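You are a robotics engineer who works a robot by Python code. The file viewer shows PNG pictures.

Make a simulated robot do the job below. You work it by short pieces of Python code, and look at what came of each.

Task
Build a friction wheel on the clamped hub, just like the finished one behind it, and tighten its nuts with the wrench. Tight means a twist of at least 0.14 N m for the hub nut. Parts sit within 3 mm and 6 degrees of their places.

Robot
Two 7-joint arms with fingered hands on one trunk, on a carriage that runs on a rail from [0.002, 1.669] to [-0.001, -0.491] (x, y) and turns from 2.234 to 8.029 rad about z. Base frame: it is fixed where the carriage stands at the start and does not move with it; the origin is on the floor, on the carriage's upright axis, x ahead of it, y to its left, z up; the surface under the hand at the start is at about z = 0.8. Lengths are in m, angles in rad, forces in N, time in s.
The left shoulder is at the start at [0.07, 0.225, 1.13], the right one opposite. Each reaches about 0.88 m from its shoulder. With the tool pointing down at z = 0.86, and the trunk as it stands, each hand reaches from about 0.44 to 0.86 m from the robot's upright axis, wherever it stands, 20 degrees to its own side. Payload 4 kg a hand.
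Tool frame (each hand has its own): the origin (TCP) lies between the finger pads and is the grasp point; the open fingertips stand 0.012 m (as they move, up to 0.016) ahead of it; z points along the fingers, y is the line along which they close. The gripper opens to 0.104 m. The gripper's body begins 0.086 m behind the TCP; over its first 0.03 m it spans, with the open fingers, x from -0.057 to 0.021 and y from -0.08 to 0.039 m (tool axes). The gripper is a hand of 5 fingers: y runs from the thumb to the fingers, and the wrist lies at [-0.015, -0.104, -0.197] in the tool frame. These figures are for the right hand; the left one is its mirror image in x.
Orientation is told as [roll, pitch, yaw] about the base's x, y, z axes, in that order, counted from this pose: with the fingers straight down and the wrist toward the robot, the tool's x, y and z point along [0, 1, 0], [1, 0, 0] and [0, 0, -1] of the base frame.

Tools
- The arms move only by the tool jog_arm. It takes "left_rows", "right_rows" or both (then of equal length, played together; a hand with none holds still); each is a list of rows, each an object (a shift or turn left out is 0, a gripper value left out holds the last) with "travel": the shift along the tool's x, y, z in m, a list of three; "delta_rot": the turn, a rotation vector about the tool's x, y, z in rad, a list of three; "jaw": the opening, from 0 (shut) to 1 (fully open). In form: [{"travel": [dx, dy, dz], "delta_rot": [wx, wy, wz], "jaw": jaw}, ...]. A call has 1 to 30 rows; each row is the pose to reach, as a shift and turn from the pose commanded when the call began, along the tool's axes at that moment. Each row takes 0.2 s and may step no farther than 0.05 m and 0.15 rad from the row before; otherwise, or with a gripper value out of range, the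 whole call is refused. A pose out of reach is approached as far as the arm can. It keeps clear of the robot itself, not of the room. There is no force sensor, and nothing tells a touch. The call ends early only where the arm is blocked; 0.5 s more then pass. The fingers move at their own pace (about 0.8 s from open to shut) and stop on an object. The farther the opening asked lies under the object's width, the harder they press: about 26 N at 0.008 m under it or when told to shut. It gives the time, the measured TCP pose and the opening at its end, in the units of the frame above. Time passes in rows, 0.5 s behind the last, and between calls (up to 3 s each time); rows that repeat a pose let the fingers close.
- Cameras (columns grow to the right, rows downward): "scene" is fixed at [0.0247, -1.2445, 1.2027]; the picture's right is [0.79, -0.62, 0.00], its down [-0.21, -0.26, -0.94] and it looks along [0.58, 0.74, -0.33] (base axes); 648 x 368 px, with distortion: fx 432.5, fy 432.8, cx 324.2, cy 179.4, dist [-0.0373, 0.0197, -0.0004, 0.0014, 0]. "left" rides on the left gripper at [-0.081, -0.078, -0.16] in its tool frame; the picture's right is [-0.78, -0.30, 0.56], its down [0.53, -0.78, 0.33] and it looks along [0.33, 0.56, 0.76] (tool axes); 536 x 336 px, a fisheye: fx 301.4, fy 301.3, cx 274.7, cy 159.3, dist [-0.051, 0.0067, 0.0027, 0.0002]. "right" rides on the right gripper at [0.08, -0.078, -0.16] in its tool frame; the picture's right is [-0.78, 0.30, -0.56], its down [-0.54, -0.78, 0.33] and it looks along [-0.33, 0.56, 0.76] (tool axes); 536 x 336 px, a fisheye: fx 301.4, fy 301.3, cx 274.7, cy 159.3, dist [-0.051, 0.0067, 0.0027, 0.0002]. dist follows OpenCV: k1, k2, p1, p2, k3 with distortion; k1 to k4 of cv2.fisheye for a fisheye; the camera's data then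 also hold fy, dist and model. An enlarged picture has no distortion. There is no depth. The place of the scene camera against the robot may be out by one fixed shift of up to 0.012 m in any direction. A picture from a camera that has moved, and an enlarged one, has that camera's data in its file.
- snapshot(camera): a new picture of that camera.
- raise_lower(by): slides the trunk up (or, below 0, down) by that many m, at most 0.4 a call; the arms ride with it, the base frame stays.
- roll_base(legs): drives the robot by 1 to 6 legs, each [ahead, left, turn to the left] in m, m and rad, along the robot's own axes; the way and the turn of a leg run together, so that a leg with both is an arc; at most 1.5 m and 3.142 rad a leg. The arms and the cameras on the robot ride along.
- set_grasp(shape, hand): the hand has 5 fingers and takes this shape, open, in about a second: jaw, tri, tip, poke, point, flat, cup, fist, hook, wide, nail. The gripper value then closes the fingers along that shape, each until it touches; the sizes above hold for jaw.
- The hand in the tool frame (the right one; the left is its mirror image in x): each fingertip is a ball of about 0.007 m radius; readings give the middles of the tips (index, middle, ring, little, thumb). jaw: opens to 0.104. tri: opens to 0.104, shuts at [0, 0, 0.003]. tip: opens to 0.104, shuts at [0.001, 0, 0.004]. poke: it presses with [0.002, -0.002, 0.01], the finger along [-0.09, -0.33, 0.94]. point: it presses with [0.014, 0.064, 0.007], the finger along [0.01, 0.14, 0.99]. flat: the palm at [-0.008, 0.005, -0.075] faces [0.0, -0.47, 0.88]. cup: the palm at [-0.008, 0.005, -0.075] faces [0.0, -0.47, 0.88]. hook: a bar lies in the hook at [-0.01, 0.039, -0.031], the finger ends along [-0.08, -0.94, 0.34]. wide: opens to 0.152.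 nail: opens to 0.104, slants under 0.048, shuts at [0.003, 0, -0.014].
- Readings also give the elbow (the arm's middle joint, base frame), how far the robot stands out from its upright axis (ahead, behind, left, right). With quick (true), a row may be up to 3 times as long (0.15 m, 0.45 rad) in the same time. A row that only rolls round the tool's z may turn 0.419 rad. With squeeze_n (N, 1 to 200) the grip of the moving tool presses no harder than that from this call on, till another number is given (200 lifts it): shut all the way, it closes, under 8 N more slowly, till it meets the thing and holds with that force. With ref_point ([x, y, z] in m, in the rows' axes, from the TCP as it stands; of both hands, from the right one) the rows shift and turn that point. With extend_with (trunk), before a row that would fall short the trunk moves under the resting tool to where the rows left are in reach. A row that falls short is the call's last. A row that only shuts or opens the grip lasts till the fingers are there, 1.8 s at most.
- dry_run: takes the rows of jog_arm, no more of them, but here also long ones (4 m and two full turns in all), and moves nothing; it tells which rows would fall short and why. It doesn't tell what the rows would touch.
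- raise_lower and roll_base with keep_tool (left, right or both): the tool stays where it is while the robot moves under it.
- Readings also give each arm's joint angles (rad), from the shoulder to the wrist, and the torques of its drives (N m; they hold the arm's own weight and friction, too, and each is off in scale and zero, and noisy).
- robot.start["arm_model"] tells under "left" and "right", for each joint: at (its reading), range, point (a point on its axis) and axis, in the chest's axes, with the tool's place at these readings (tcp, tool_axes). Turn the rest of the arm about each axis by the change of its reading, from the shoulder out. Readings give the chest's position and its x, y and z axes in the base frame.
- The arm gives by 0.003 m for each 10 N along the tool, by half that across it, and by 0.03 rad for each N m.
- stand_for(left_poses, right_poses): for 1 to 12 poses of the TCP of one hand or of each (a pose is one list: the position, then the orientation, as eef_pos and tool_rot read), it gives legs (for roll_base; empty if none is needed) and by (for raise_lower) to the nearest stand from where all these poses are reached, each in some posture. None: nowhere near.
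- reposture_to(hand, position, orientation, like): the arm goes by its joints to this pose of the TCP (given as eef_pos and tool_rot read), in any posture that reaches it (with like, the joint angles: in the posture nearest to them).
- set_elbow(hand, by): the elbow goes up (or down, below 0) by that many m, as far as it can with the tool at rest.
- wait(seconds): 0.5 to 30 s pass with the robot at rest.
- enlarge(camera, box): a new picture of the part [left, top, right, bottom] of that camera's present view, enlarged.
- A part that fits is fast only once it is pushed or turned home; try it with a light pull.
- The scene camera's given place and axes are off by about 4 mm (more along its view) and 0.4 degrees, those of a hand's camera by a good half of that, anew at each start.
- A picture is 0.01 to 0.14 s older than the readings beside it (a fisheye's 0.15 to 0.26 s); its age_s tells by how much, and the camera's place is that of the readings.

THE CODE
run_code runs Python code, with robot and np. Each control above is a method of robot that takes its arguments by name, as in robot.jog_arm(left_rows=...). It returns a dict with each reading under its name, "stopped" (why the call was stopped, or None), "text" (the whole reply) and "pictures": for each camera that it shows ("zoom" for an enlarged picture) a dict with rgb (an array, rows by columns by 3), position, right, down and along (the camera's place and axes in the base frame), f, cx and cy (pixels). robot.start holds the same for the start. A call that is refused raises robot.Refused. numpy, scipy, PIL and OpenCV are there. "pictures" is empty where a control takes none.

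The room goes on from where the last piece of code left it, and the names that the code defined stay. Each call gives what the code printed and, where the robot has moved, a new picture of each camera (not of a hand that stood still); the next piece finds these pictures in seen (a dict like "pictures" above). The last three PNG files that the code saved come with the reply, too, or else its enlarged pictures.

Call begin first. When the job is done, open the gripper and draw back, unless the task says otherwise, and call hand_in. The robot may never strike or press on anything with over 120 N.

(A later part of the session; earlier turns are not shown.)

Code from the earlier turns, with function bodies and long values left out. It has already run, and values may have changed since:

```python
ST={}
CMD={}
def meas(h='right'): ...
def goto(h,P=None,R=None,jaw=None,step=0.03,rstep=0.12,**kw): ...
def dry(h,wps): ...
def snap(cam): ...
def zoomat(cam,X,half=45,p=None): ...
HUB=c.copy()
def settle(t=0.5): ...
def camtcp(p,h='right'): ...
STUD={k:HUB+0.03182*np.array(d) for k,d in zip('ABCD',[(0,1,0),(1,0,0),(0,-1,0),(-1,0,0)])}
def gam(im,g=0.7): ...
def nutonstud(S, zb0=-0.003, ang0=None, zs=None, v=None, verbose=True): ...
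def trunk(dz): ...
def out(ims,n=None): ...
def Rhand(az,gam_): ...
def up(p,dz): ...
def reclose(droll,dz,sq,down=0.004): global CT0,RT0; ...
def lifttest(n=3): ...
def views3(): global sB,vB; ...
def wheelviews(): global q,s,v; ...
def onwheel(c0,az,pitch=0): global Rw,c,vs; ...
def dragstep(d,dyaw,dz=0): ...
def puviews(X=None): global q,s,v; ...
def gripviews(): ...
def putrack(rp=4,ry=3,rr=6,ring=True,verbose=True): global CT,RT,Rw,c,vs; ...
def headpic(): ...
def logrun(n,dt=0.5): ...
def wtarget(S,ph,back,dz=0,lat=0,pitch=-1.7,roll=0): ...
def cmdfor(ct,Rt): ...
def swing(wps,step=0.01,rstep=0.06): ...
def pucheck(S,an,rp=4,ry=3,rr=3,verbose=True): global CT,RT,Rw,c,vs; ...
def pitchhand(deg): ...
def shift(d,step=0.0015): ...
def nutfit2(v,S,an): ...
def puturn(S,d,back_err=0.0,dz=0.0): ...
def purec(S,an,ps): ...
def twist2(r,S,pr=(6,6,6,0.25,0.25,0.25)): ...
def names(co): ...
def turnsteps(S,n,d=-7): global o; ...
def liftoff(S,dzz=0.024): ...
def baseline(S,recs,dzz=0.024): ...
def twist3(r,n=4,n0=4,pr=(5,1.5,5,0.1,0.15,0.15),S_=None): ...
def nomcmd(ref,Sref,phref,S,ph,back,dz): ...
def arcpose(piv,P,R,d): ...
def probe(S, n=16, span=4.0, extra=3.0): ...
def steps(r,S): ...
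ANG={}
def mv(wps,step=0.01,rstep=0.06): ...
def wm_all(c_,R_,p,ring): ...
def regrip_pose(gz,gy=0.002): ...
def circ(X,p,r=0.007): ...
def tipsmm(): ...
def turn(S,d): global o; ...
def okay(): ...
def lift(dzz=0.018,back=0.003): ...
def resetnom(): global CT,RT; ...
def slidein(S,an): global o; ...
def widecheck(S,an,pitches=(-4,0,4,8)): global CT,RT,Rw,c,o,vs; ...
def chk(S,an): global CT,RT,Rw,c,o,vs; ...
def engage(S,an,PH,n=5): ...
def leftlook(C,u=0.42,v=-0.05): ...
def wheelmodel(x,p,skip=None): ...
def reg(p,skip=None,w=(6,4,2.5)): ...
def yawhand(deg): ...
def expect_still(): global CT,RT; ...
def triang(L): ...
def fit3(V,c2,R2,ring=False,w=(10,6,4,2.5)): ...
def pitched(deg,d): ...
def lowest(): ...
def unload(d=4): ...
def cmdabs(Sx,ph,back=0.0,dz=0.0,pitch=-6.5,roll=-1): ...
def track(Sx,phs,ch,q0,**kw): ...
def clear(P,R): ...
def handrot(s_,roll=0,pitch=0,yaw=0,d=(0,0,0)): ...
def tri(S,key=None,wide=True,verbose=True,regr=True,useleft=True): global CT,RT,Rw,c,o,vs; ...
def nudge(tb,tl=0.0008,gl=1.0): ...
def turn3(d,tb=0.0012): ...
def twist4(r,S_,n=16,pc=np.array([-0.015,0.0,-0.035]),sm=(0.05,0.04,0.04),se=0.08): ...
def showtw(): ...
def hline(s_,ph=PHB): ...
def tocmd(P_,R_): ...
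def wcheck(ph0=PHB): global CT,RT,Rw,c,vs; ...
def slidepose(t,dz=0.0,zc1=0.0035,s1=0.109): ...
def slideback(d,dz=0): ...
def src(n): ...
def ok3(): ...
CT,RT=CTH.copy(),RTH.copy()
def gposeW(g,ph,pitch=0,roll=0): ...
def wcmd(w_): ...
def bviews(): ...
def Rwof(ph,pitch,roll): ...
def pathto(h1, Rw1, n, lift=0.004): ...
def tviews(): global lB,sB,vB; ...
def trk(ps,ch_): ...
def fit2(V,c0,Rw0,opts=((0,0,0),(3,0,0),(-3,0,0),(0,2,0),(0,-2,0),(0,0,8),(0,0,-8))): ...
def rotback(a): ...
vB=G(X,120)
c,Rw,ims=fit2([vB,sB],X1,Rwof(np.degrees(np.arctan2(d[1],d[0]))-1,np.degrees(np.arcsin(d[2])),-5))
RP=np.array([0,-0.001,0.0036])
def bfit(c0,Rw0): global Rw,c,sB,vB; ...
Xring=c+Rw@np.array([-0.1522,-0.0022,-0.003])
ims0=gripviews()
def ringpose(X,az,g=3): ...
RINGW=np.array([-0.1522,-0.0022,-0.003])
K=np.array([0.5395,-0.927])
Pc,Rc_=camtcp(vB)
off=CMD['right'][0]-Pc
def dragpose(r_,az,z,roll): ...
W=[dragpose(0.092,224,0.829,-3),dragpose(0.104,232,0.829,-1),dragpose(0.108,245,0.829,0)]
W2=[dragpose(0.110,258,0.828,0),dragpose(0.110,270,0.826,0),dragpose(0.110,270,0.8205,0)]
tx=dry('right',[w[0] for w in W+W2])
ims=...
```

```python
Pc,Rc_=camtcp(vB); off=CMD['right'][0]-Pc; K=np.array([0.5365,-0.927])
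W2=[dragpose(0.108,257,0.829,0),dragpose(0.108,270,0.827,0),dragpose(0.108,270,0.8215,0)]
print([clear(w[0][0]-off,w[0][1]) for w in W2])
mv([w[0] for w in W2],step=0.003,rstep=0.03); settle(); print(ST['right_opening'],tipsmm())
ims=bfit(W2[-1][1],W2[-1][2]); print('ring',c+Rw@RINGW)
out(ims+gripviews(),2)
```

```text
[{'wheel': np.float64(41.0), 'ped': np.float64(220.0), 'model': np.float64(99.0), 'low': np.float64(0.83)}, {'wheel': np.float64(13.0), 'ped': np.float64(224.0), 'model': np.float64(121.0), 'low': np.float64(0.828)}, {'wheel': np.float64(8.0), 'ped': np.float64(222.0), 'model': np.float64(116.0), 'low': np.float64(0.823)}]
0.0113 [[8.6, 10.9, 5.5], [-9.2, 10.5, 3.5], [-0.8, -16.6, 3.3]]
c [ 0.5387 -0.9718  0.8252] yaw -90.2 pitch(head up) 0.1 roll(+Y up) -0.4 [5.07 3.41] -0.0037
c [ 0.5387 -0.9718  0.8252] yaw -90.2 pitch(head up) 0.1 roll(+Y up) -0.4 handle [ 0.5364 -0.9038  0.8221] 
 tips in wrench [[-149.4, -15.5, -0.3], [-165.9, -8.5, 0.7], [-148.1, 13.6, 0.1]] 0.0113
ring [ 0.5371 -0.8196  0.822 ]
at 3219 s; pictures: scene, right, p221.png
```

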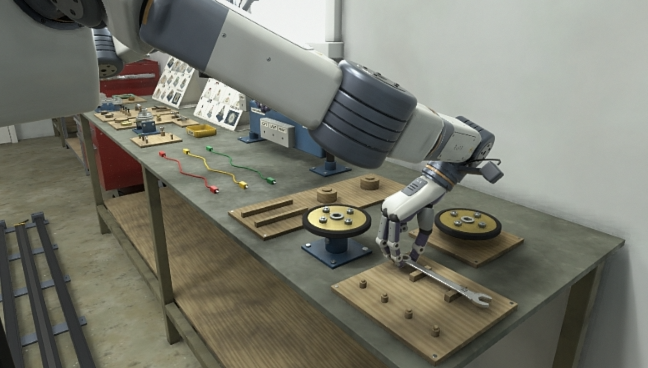

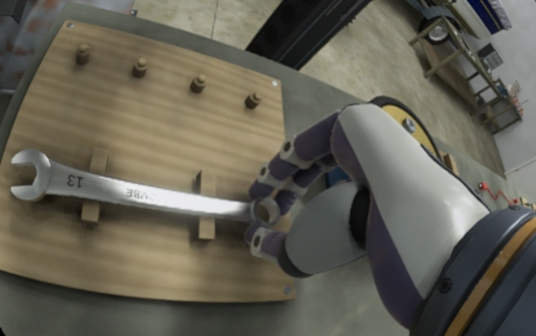

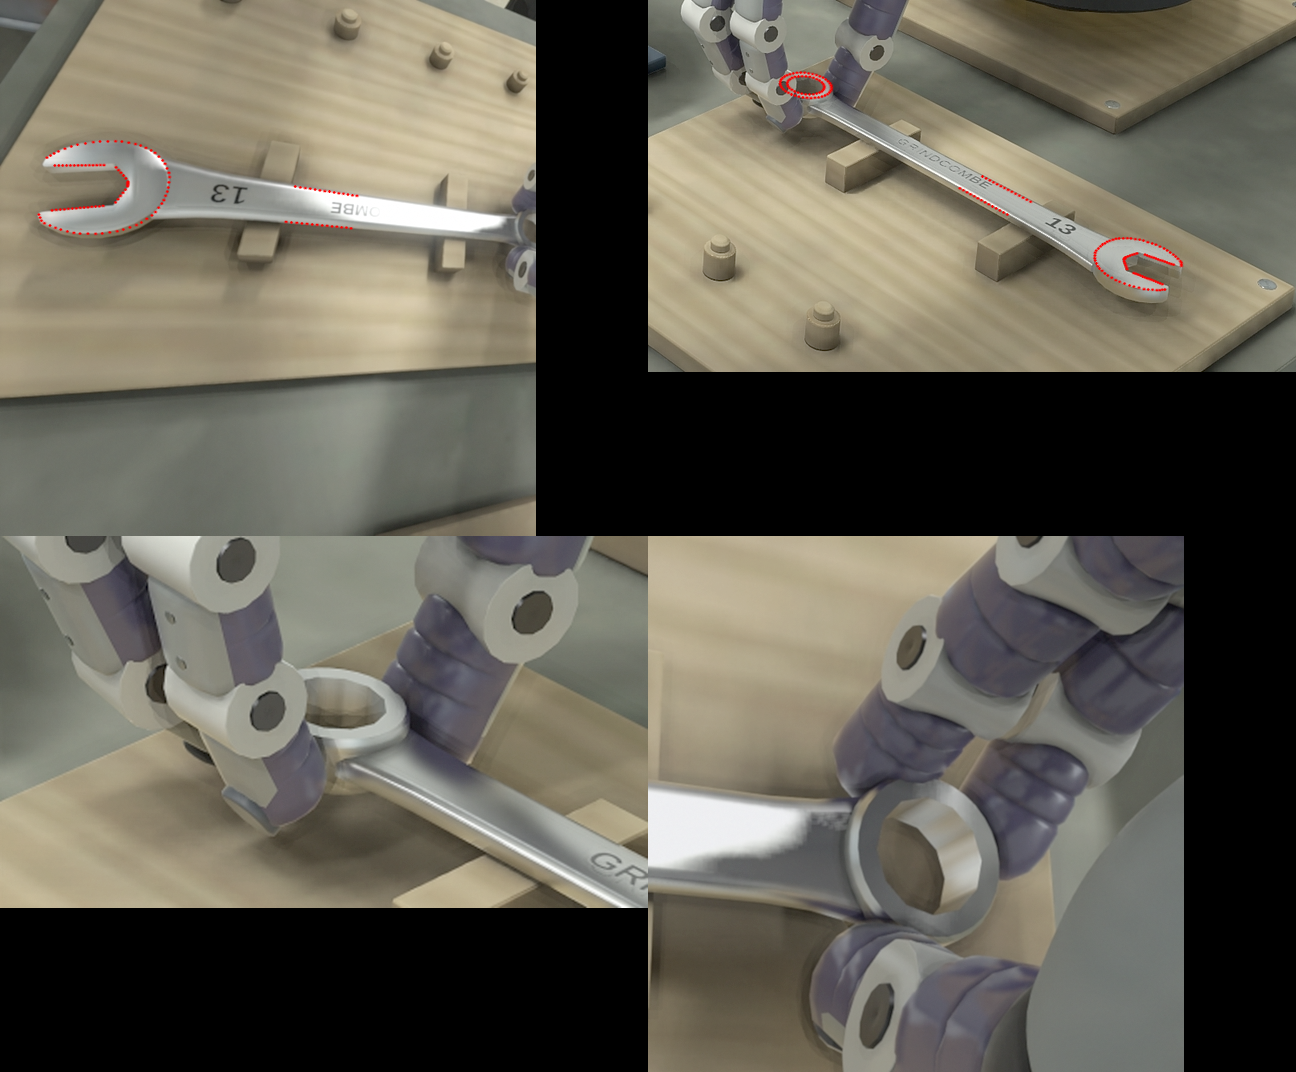

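```python
P,R=CMD['right']; mv([(P+[-0.001,0.002,-0.0005],R),(P+[-0.001,0.002,-0.0017],R)],step=0.001); settle()
goto('right',jaw=0.24); settle(); goto('right',jaw=0.33,squeeze_n=200); settle(); print(ST['right_opening'],tipsmm())
P,R=CMD['right']; mv([(P+[0,0,0.02],R)],step=0.004); mv([(P+[0,-0.01,0.075],R)],step=0.012); settle()
ims=bfit(c+[-0.001,0.002,-0.0017],Rw); print('ring',c+Rw@RINGW)
out(ims,2)
```

```text
0.033 [[9.3, 23.7, 3.4], [-9.1, 24.2, 3.5], [-0.1, -24.8, 3.2]]
c [ 0.5386 -0.9699  0.8246] yaw -90.2 pitch(head up) 0.1 roll(+Y up) -2.2 [5.23 4.09] -0.0027
c [ 0.5386 -0.9699  0.8246] yaw -90.2 pitch(head up) 0.1 roll(+Y up) -2.2 handle [ 0.536  -0.9019  0.8216] 
 tips in wrench [[-143.2, -30.1, 74.2], [-160.5, -23.8, 73.3], [-134.1, 18.4, 73.2]] 0.033
ring [ 0.5367 -0.8177  0.8215]
at 3227 s; pictures: scene, right, p222.png
```

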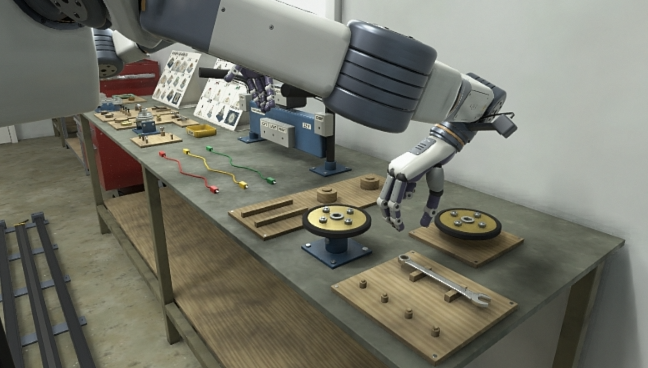

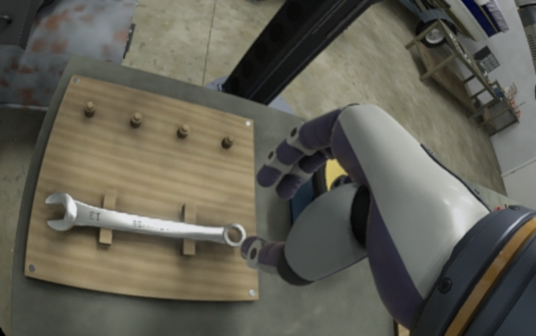

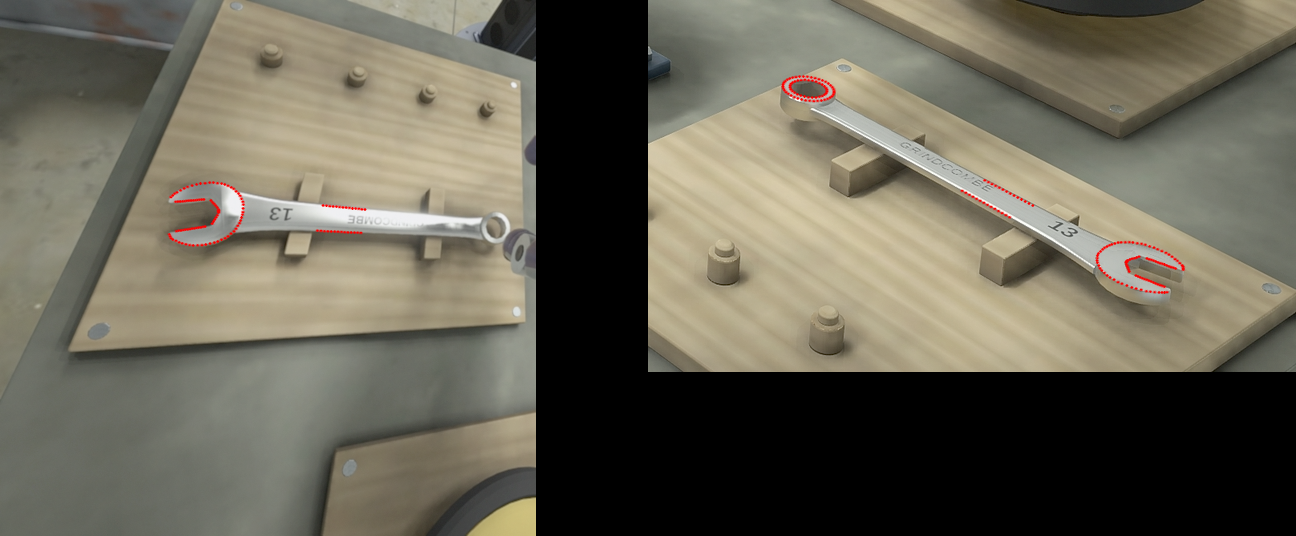

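```python
trunk(0.11); goto('right',jaw=1.0); settle()
ims=[]
for k in 'ABCD':
    z_,a_,im=nutonstud(STUD[k]); ims.append(im); print(k,'noted',round(float(ANG[k]),1))
s1=zoomat('scene',HUB,50); s2=zoomat('scene',np.array([0.722,-0.81,0.84]),50)
out([gam(s1['rgb']),gam(s2['rgb'])],2)
out(ims,2)
out([robot.start['pictures']['scene']['rgb'],snap('scene')['rgb']],2)
```

```text
nut bottom -8.96 mm, angle 12.2, lateral -0.03, score 2.37
A noted 12.0
nut bottom -8.94 mm, angle 16.9, lateral -0.08, score 2.44
B noted 16.8
nut bottom -9.06 mm, angle 14.2, lateral -0.10, score 2.30
C noted 13.9
nut bottom -9.06 mm, angle 4.3, lateral 0.06, score 2.26
D noted 2.6
at 3231 s; pictures: scene, right, left, p223.png, p224.png, p225.png
```

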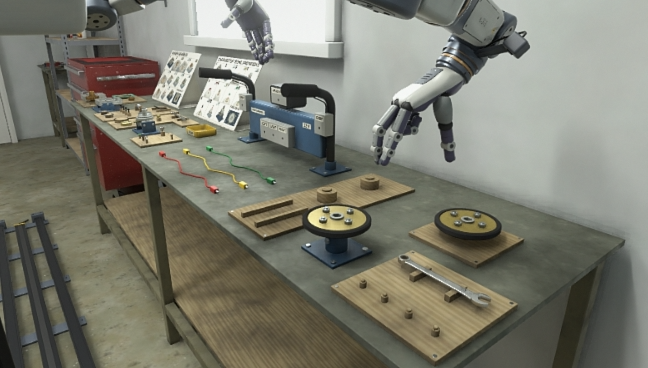

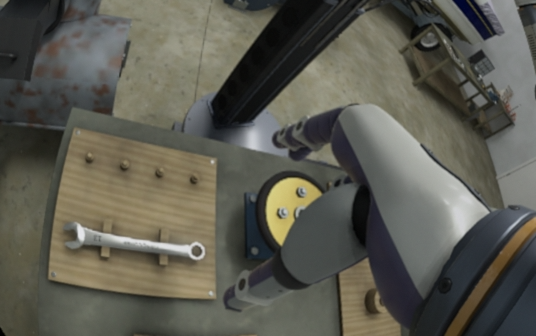

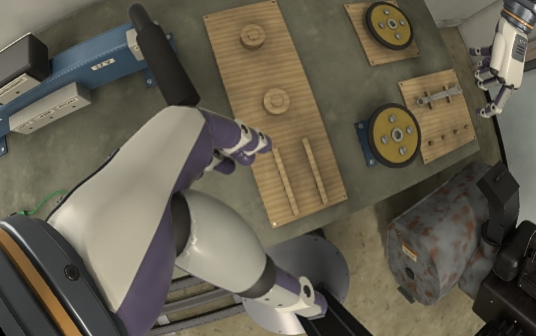

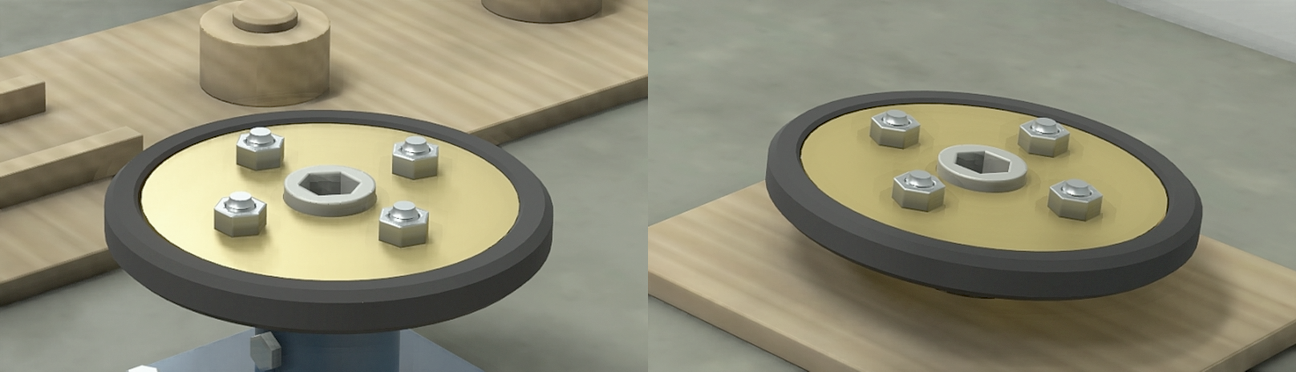

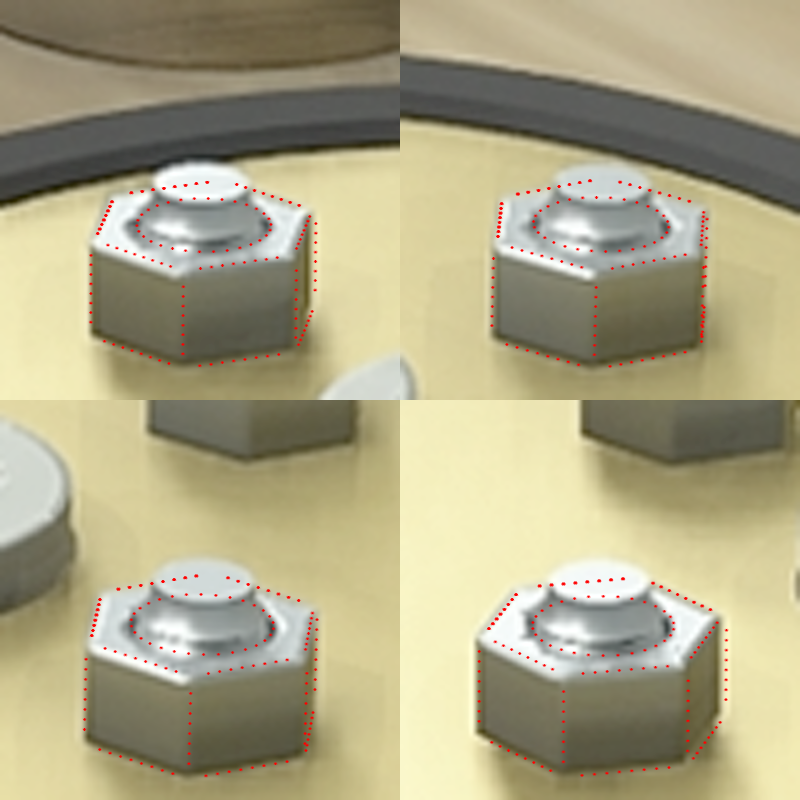

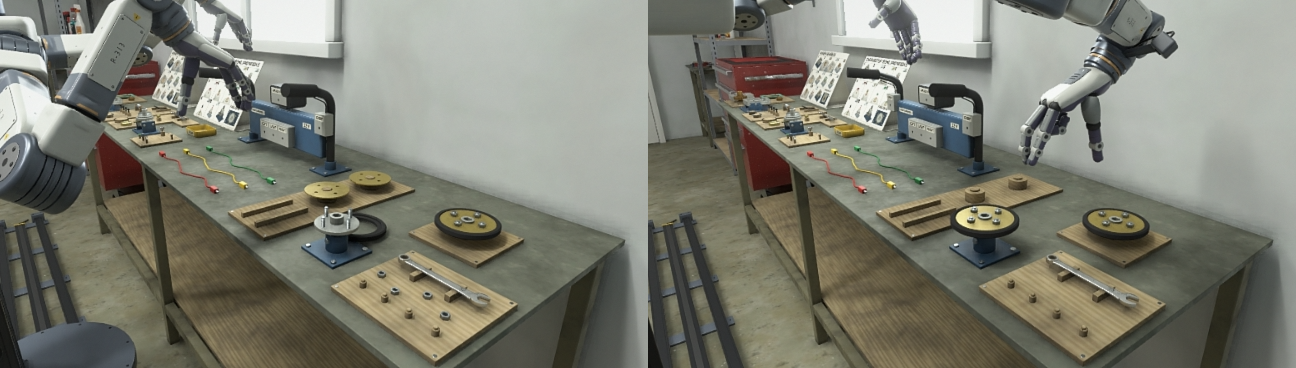

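```python
P,R=CMD['right']; tgt=(P+np.array([-0.07,0.02,0.08]),Rhand(235,-15))
tx=dry('right',[tgt]); print(tx[:150])
if tx.startswith('every'): goto('right',*tgt,jaw=1.0,step=0.015,rstep=0.06)
settle(2.0); print(meas()[0],meas('left')[0],ST['right_opening'],ST['left_opening'])
for k in 'ABCD': nutonstud(STUD[k])
out([gam(zoomat('scene',np.array([0.54,-0.8,0.84]),130)['rgb'])],1)
```

```text
every row is in reach
right fingertips at the last pose, as now bent (base frame): [[0.416, -0.783, 1.071], [0.425, -0.768, 1.07], [0.474, -0.782, 1.1
[ 0.4665 -0.8079  1.0891] [ 0.4871 -0.3842  1.1713] 0.1036 0.1037
nut bottom -8.96 mm, angle 12.1, lateral -0.03, score 2.36
nut bottom -8.93 mm, angle 16.7, lateral -0.08, score 2.44
nut bottom -9.06 mm, angle 13.9, lateral -0.09, score 2.31
nut bottom -9.08 mm, angle 2.6, lateral 0.02, score 2.26
at 3235 s; pictures: scene, right, p226.png
```

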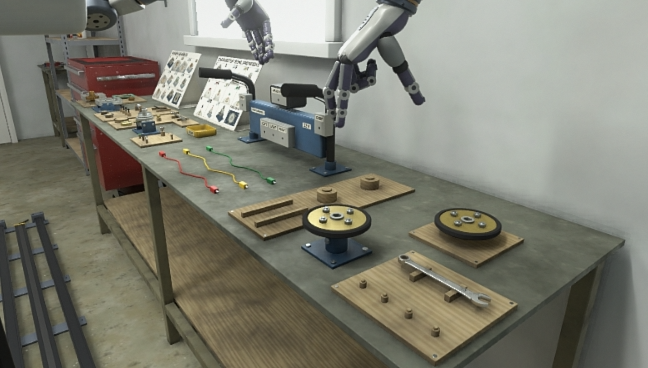

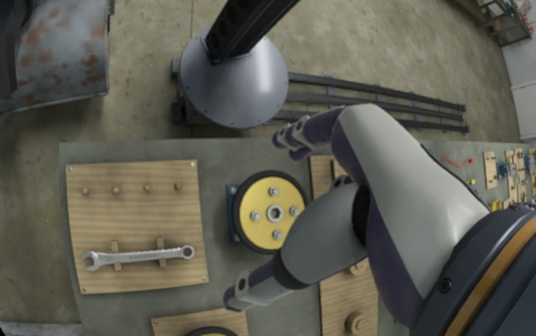

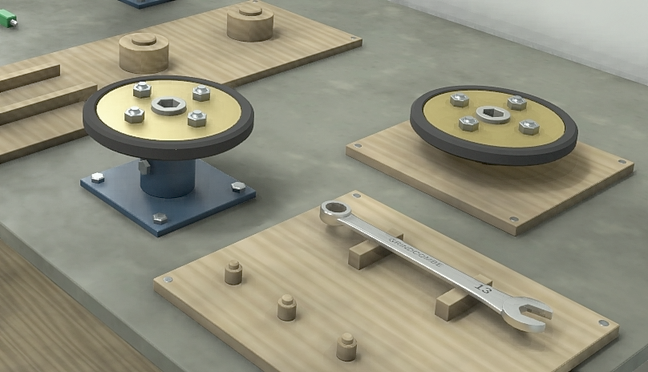

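Request:
hand_in()

```text
Handed in.
```

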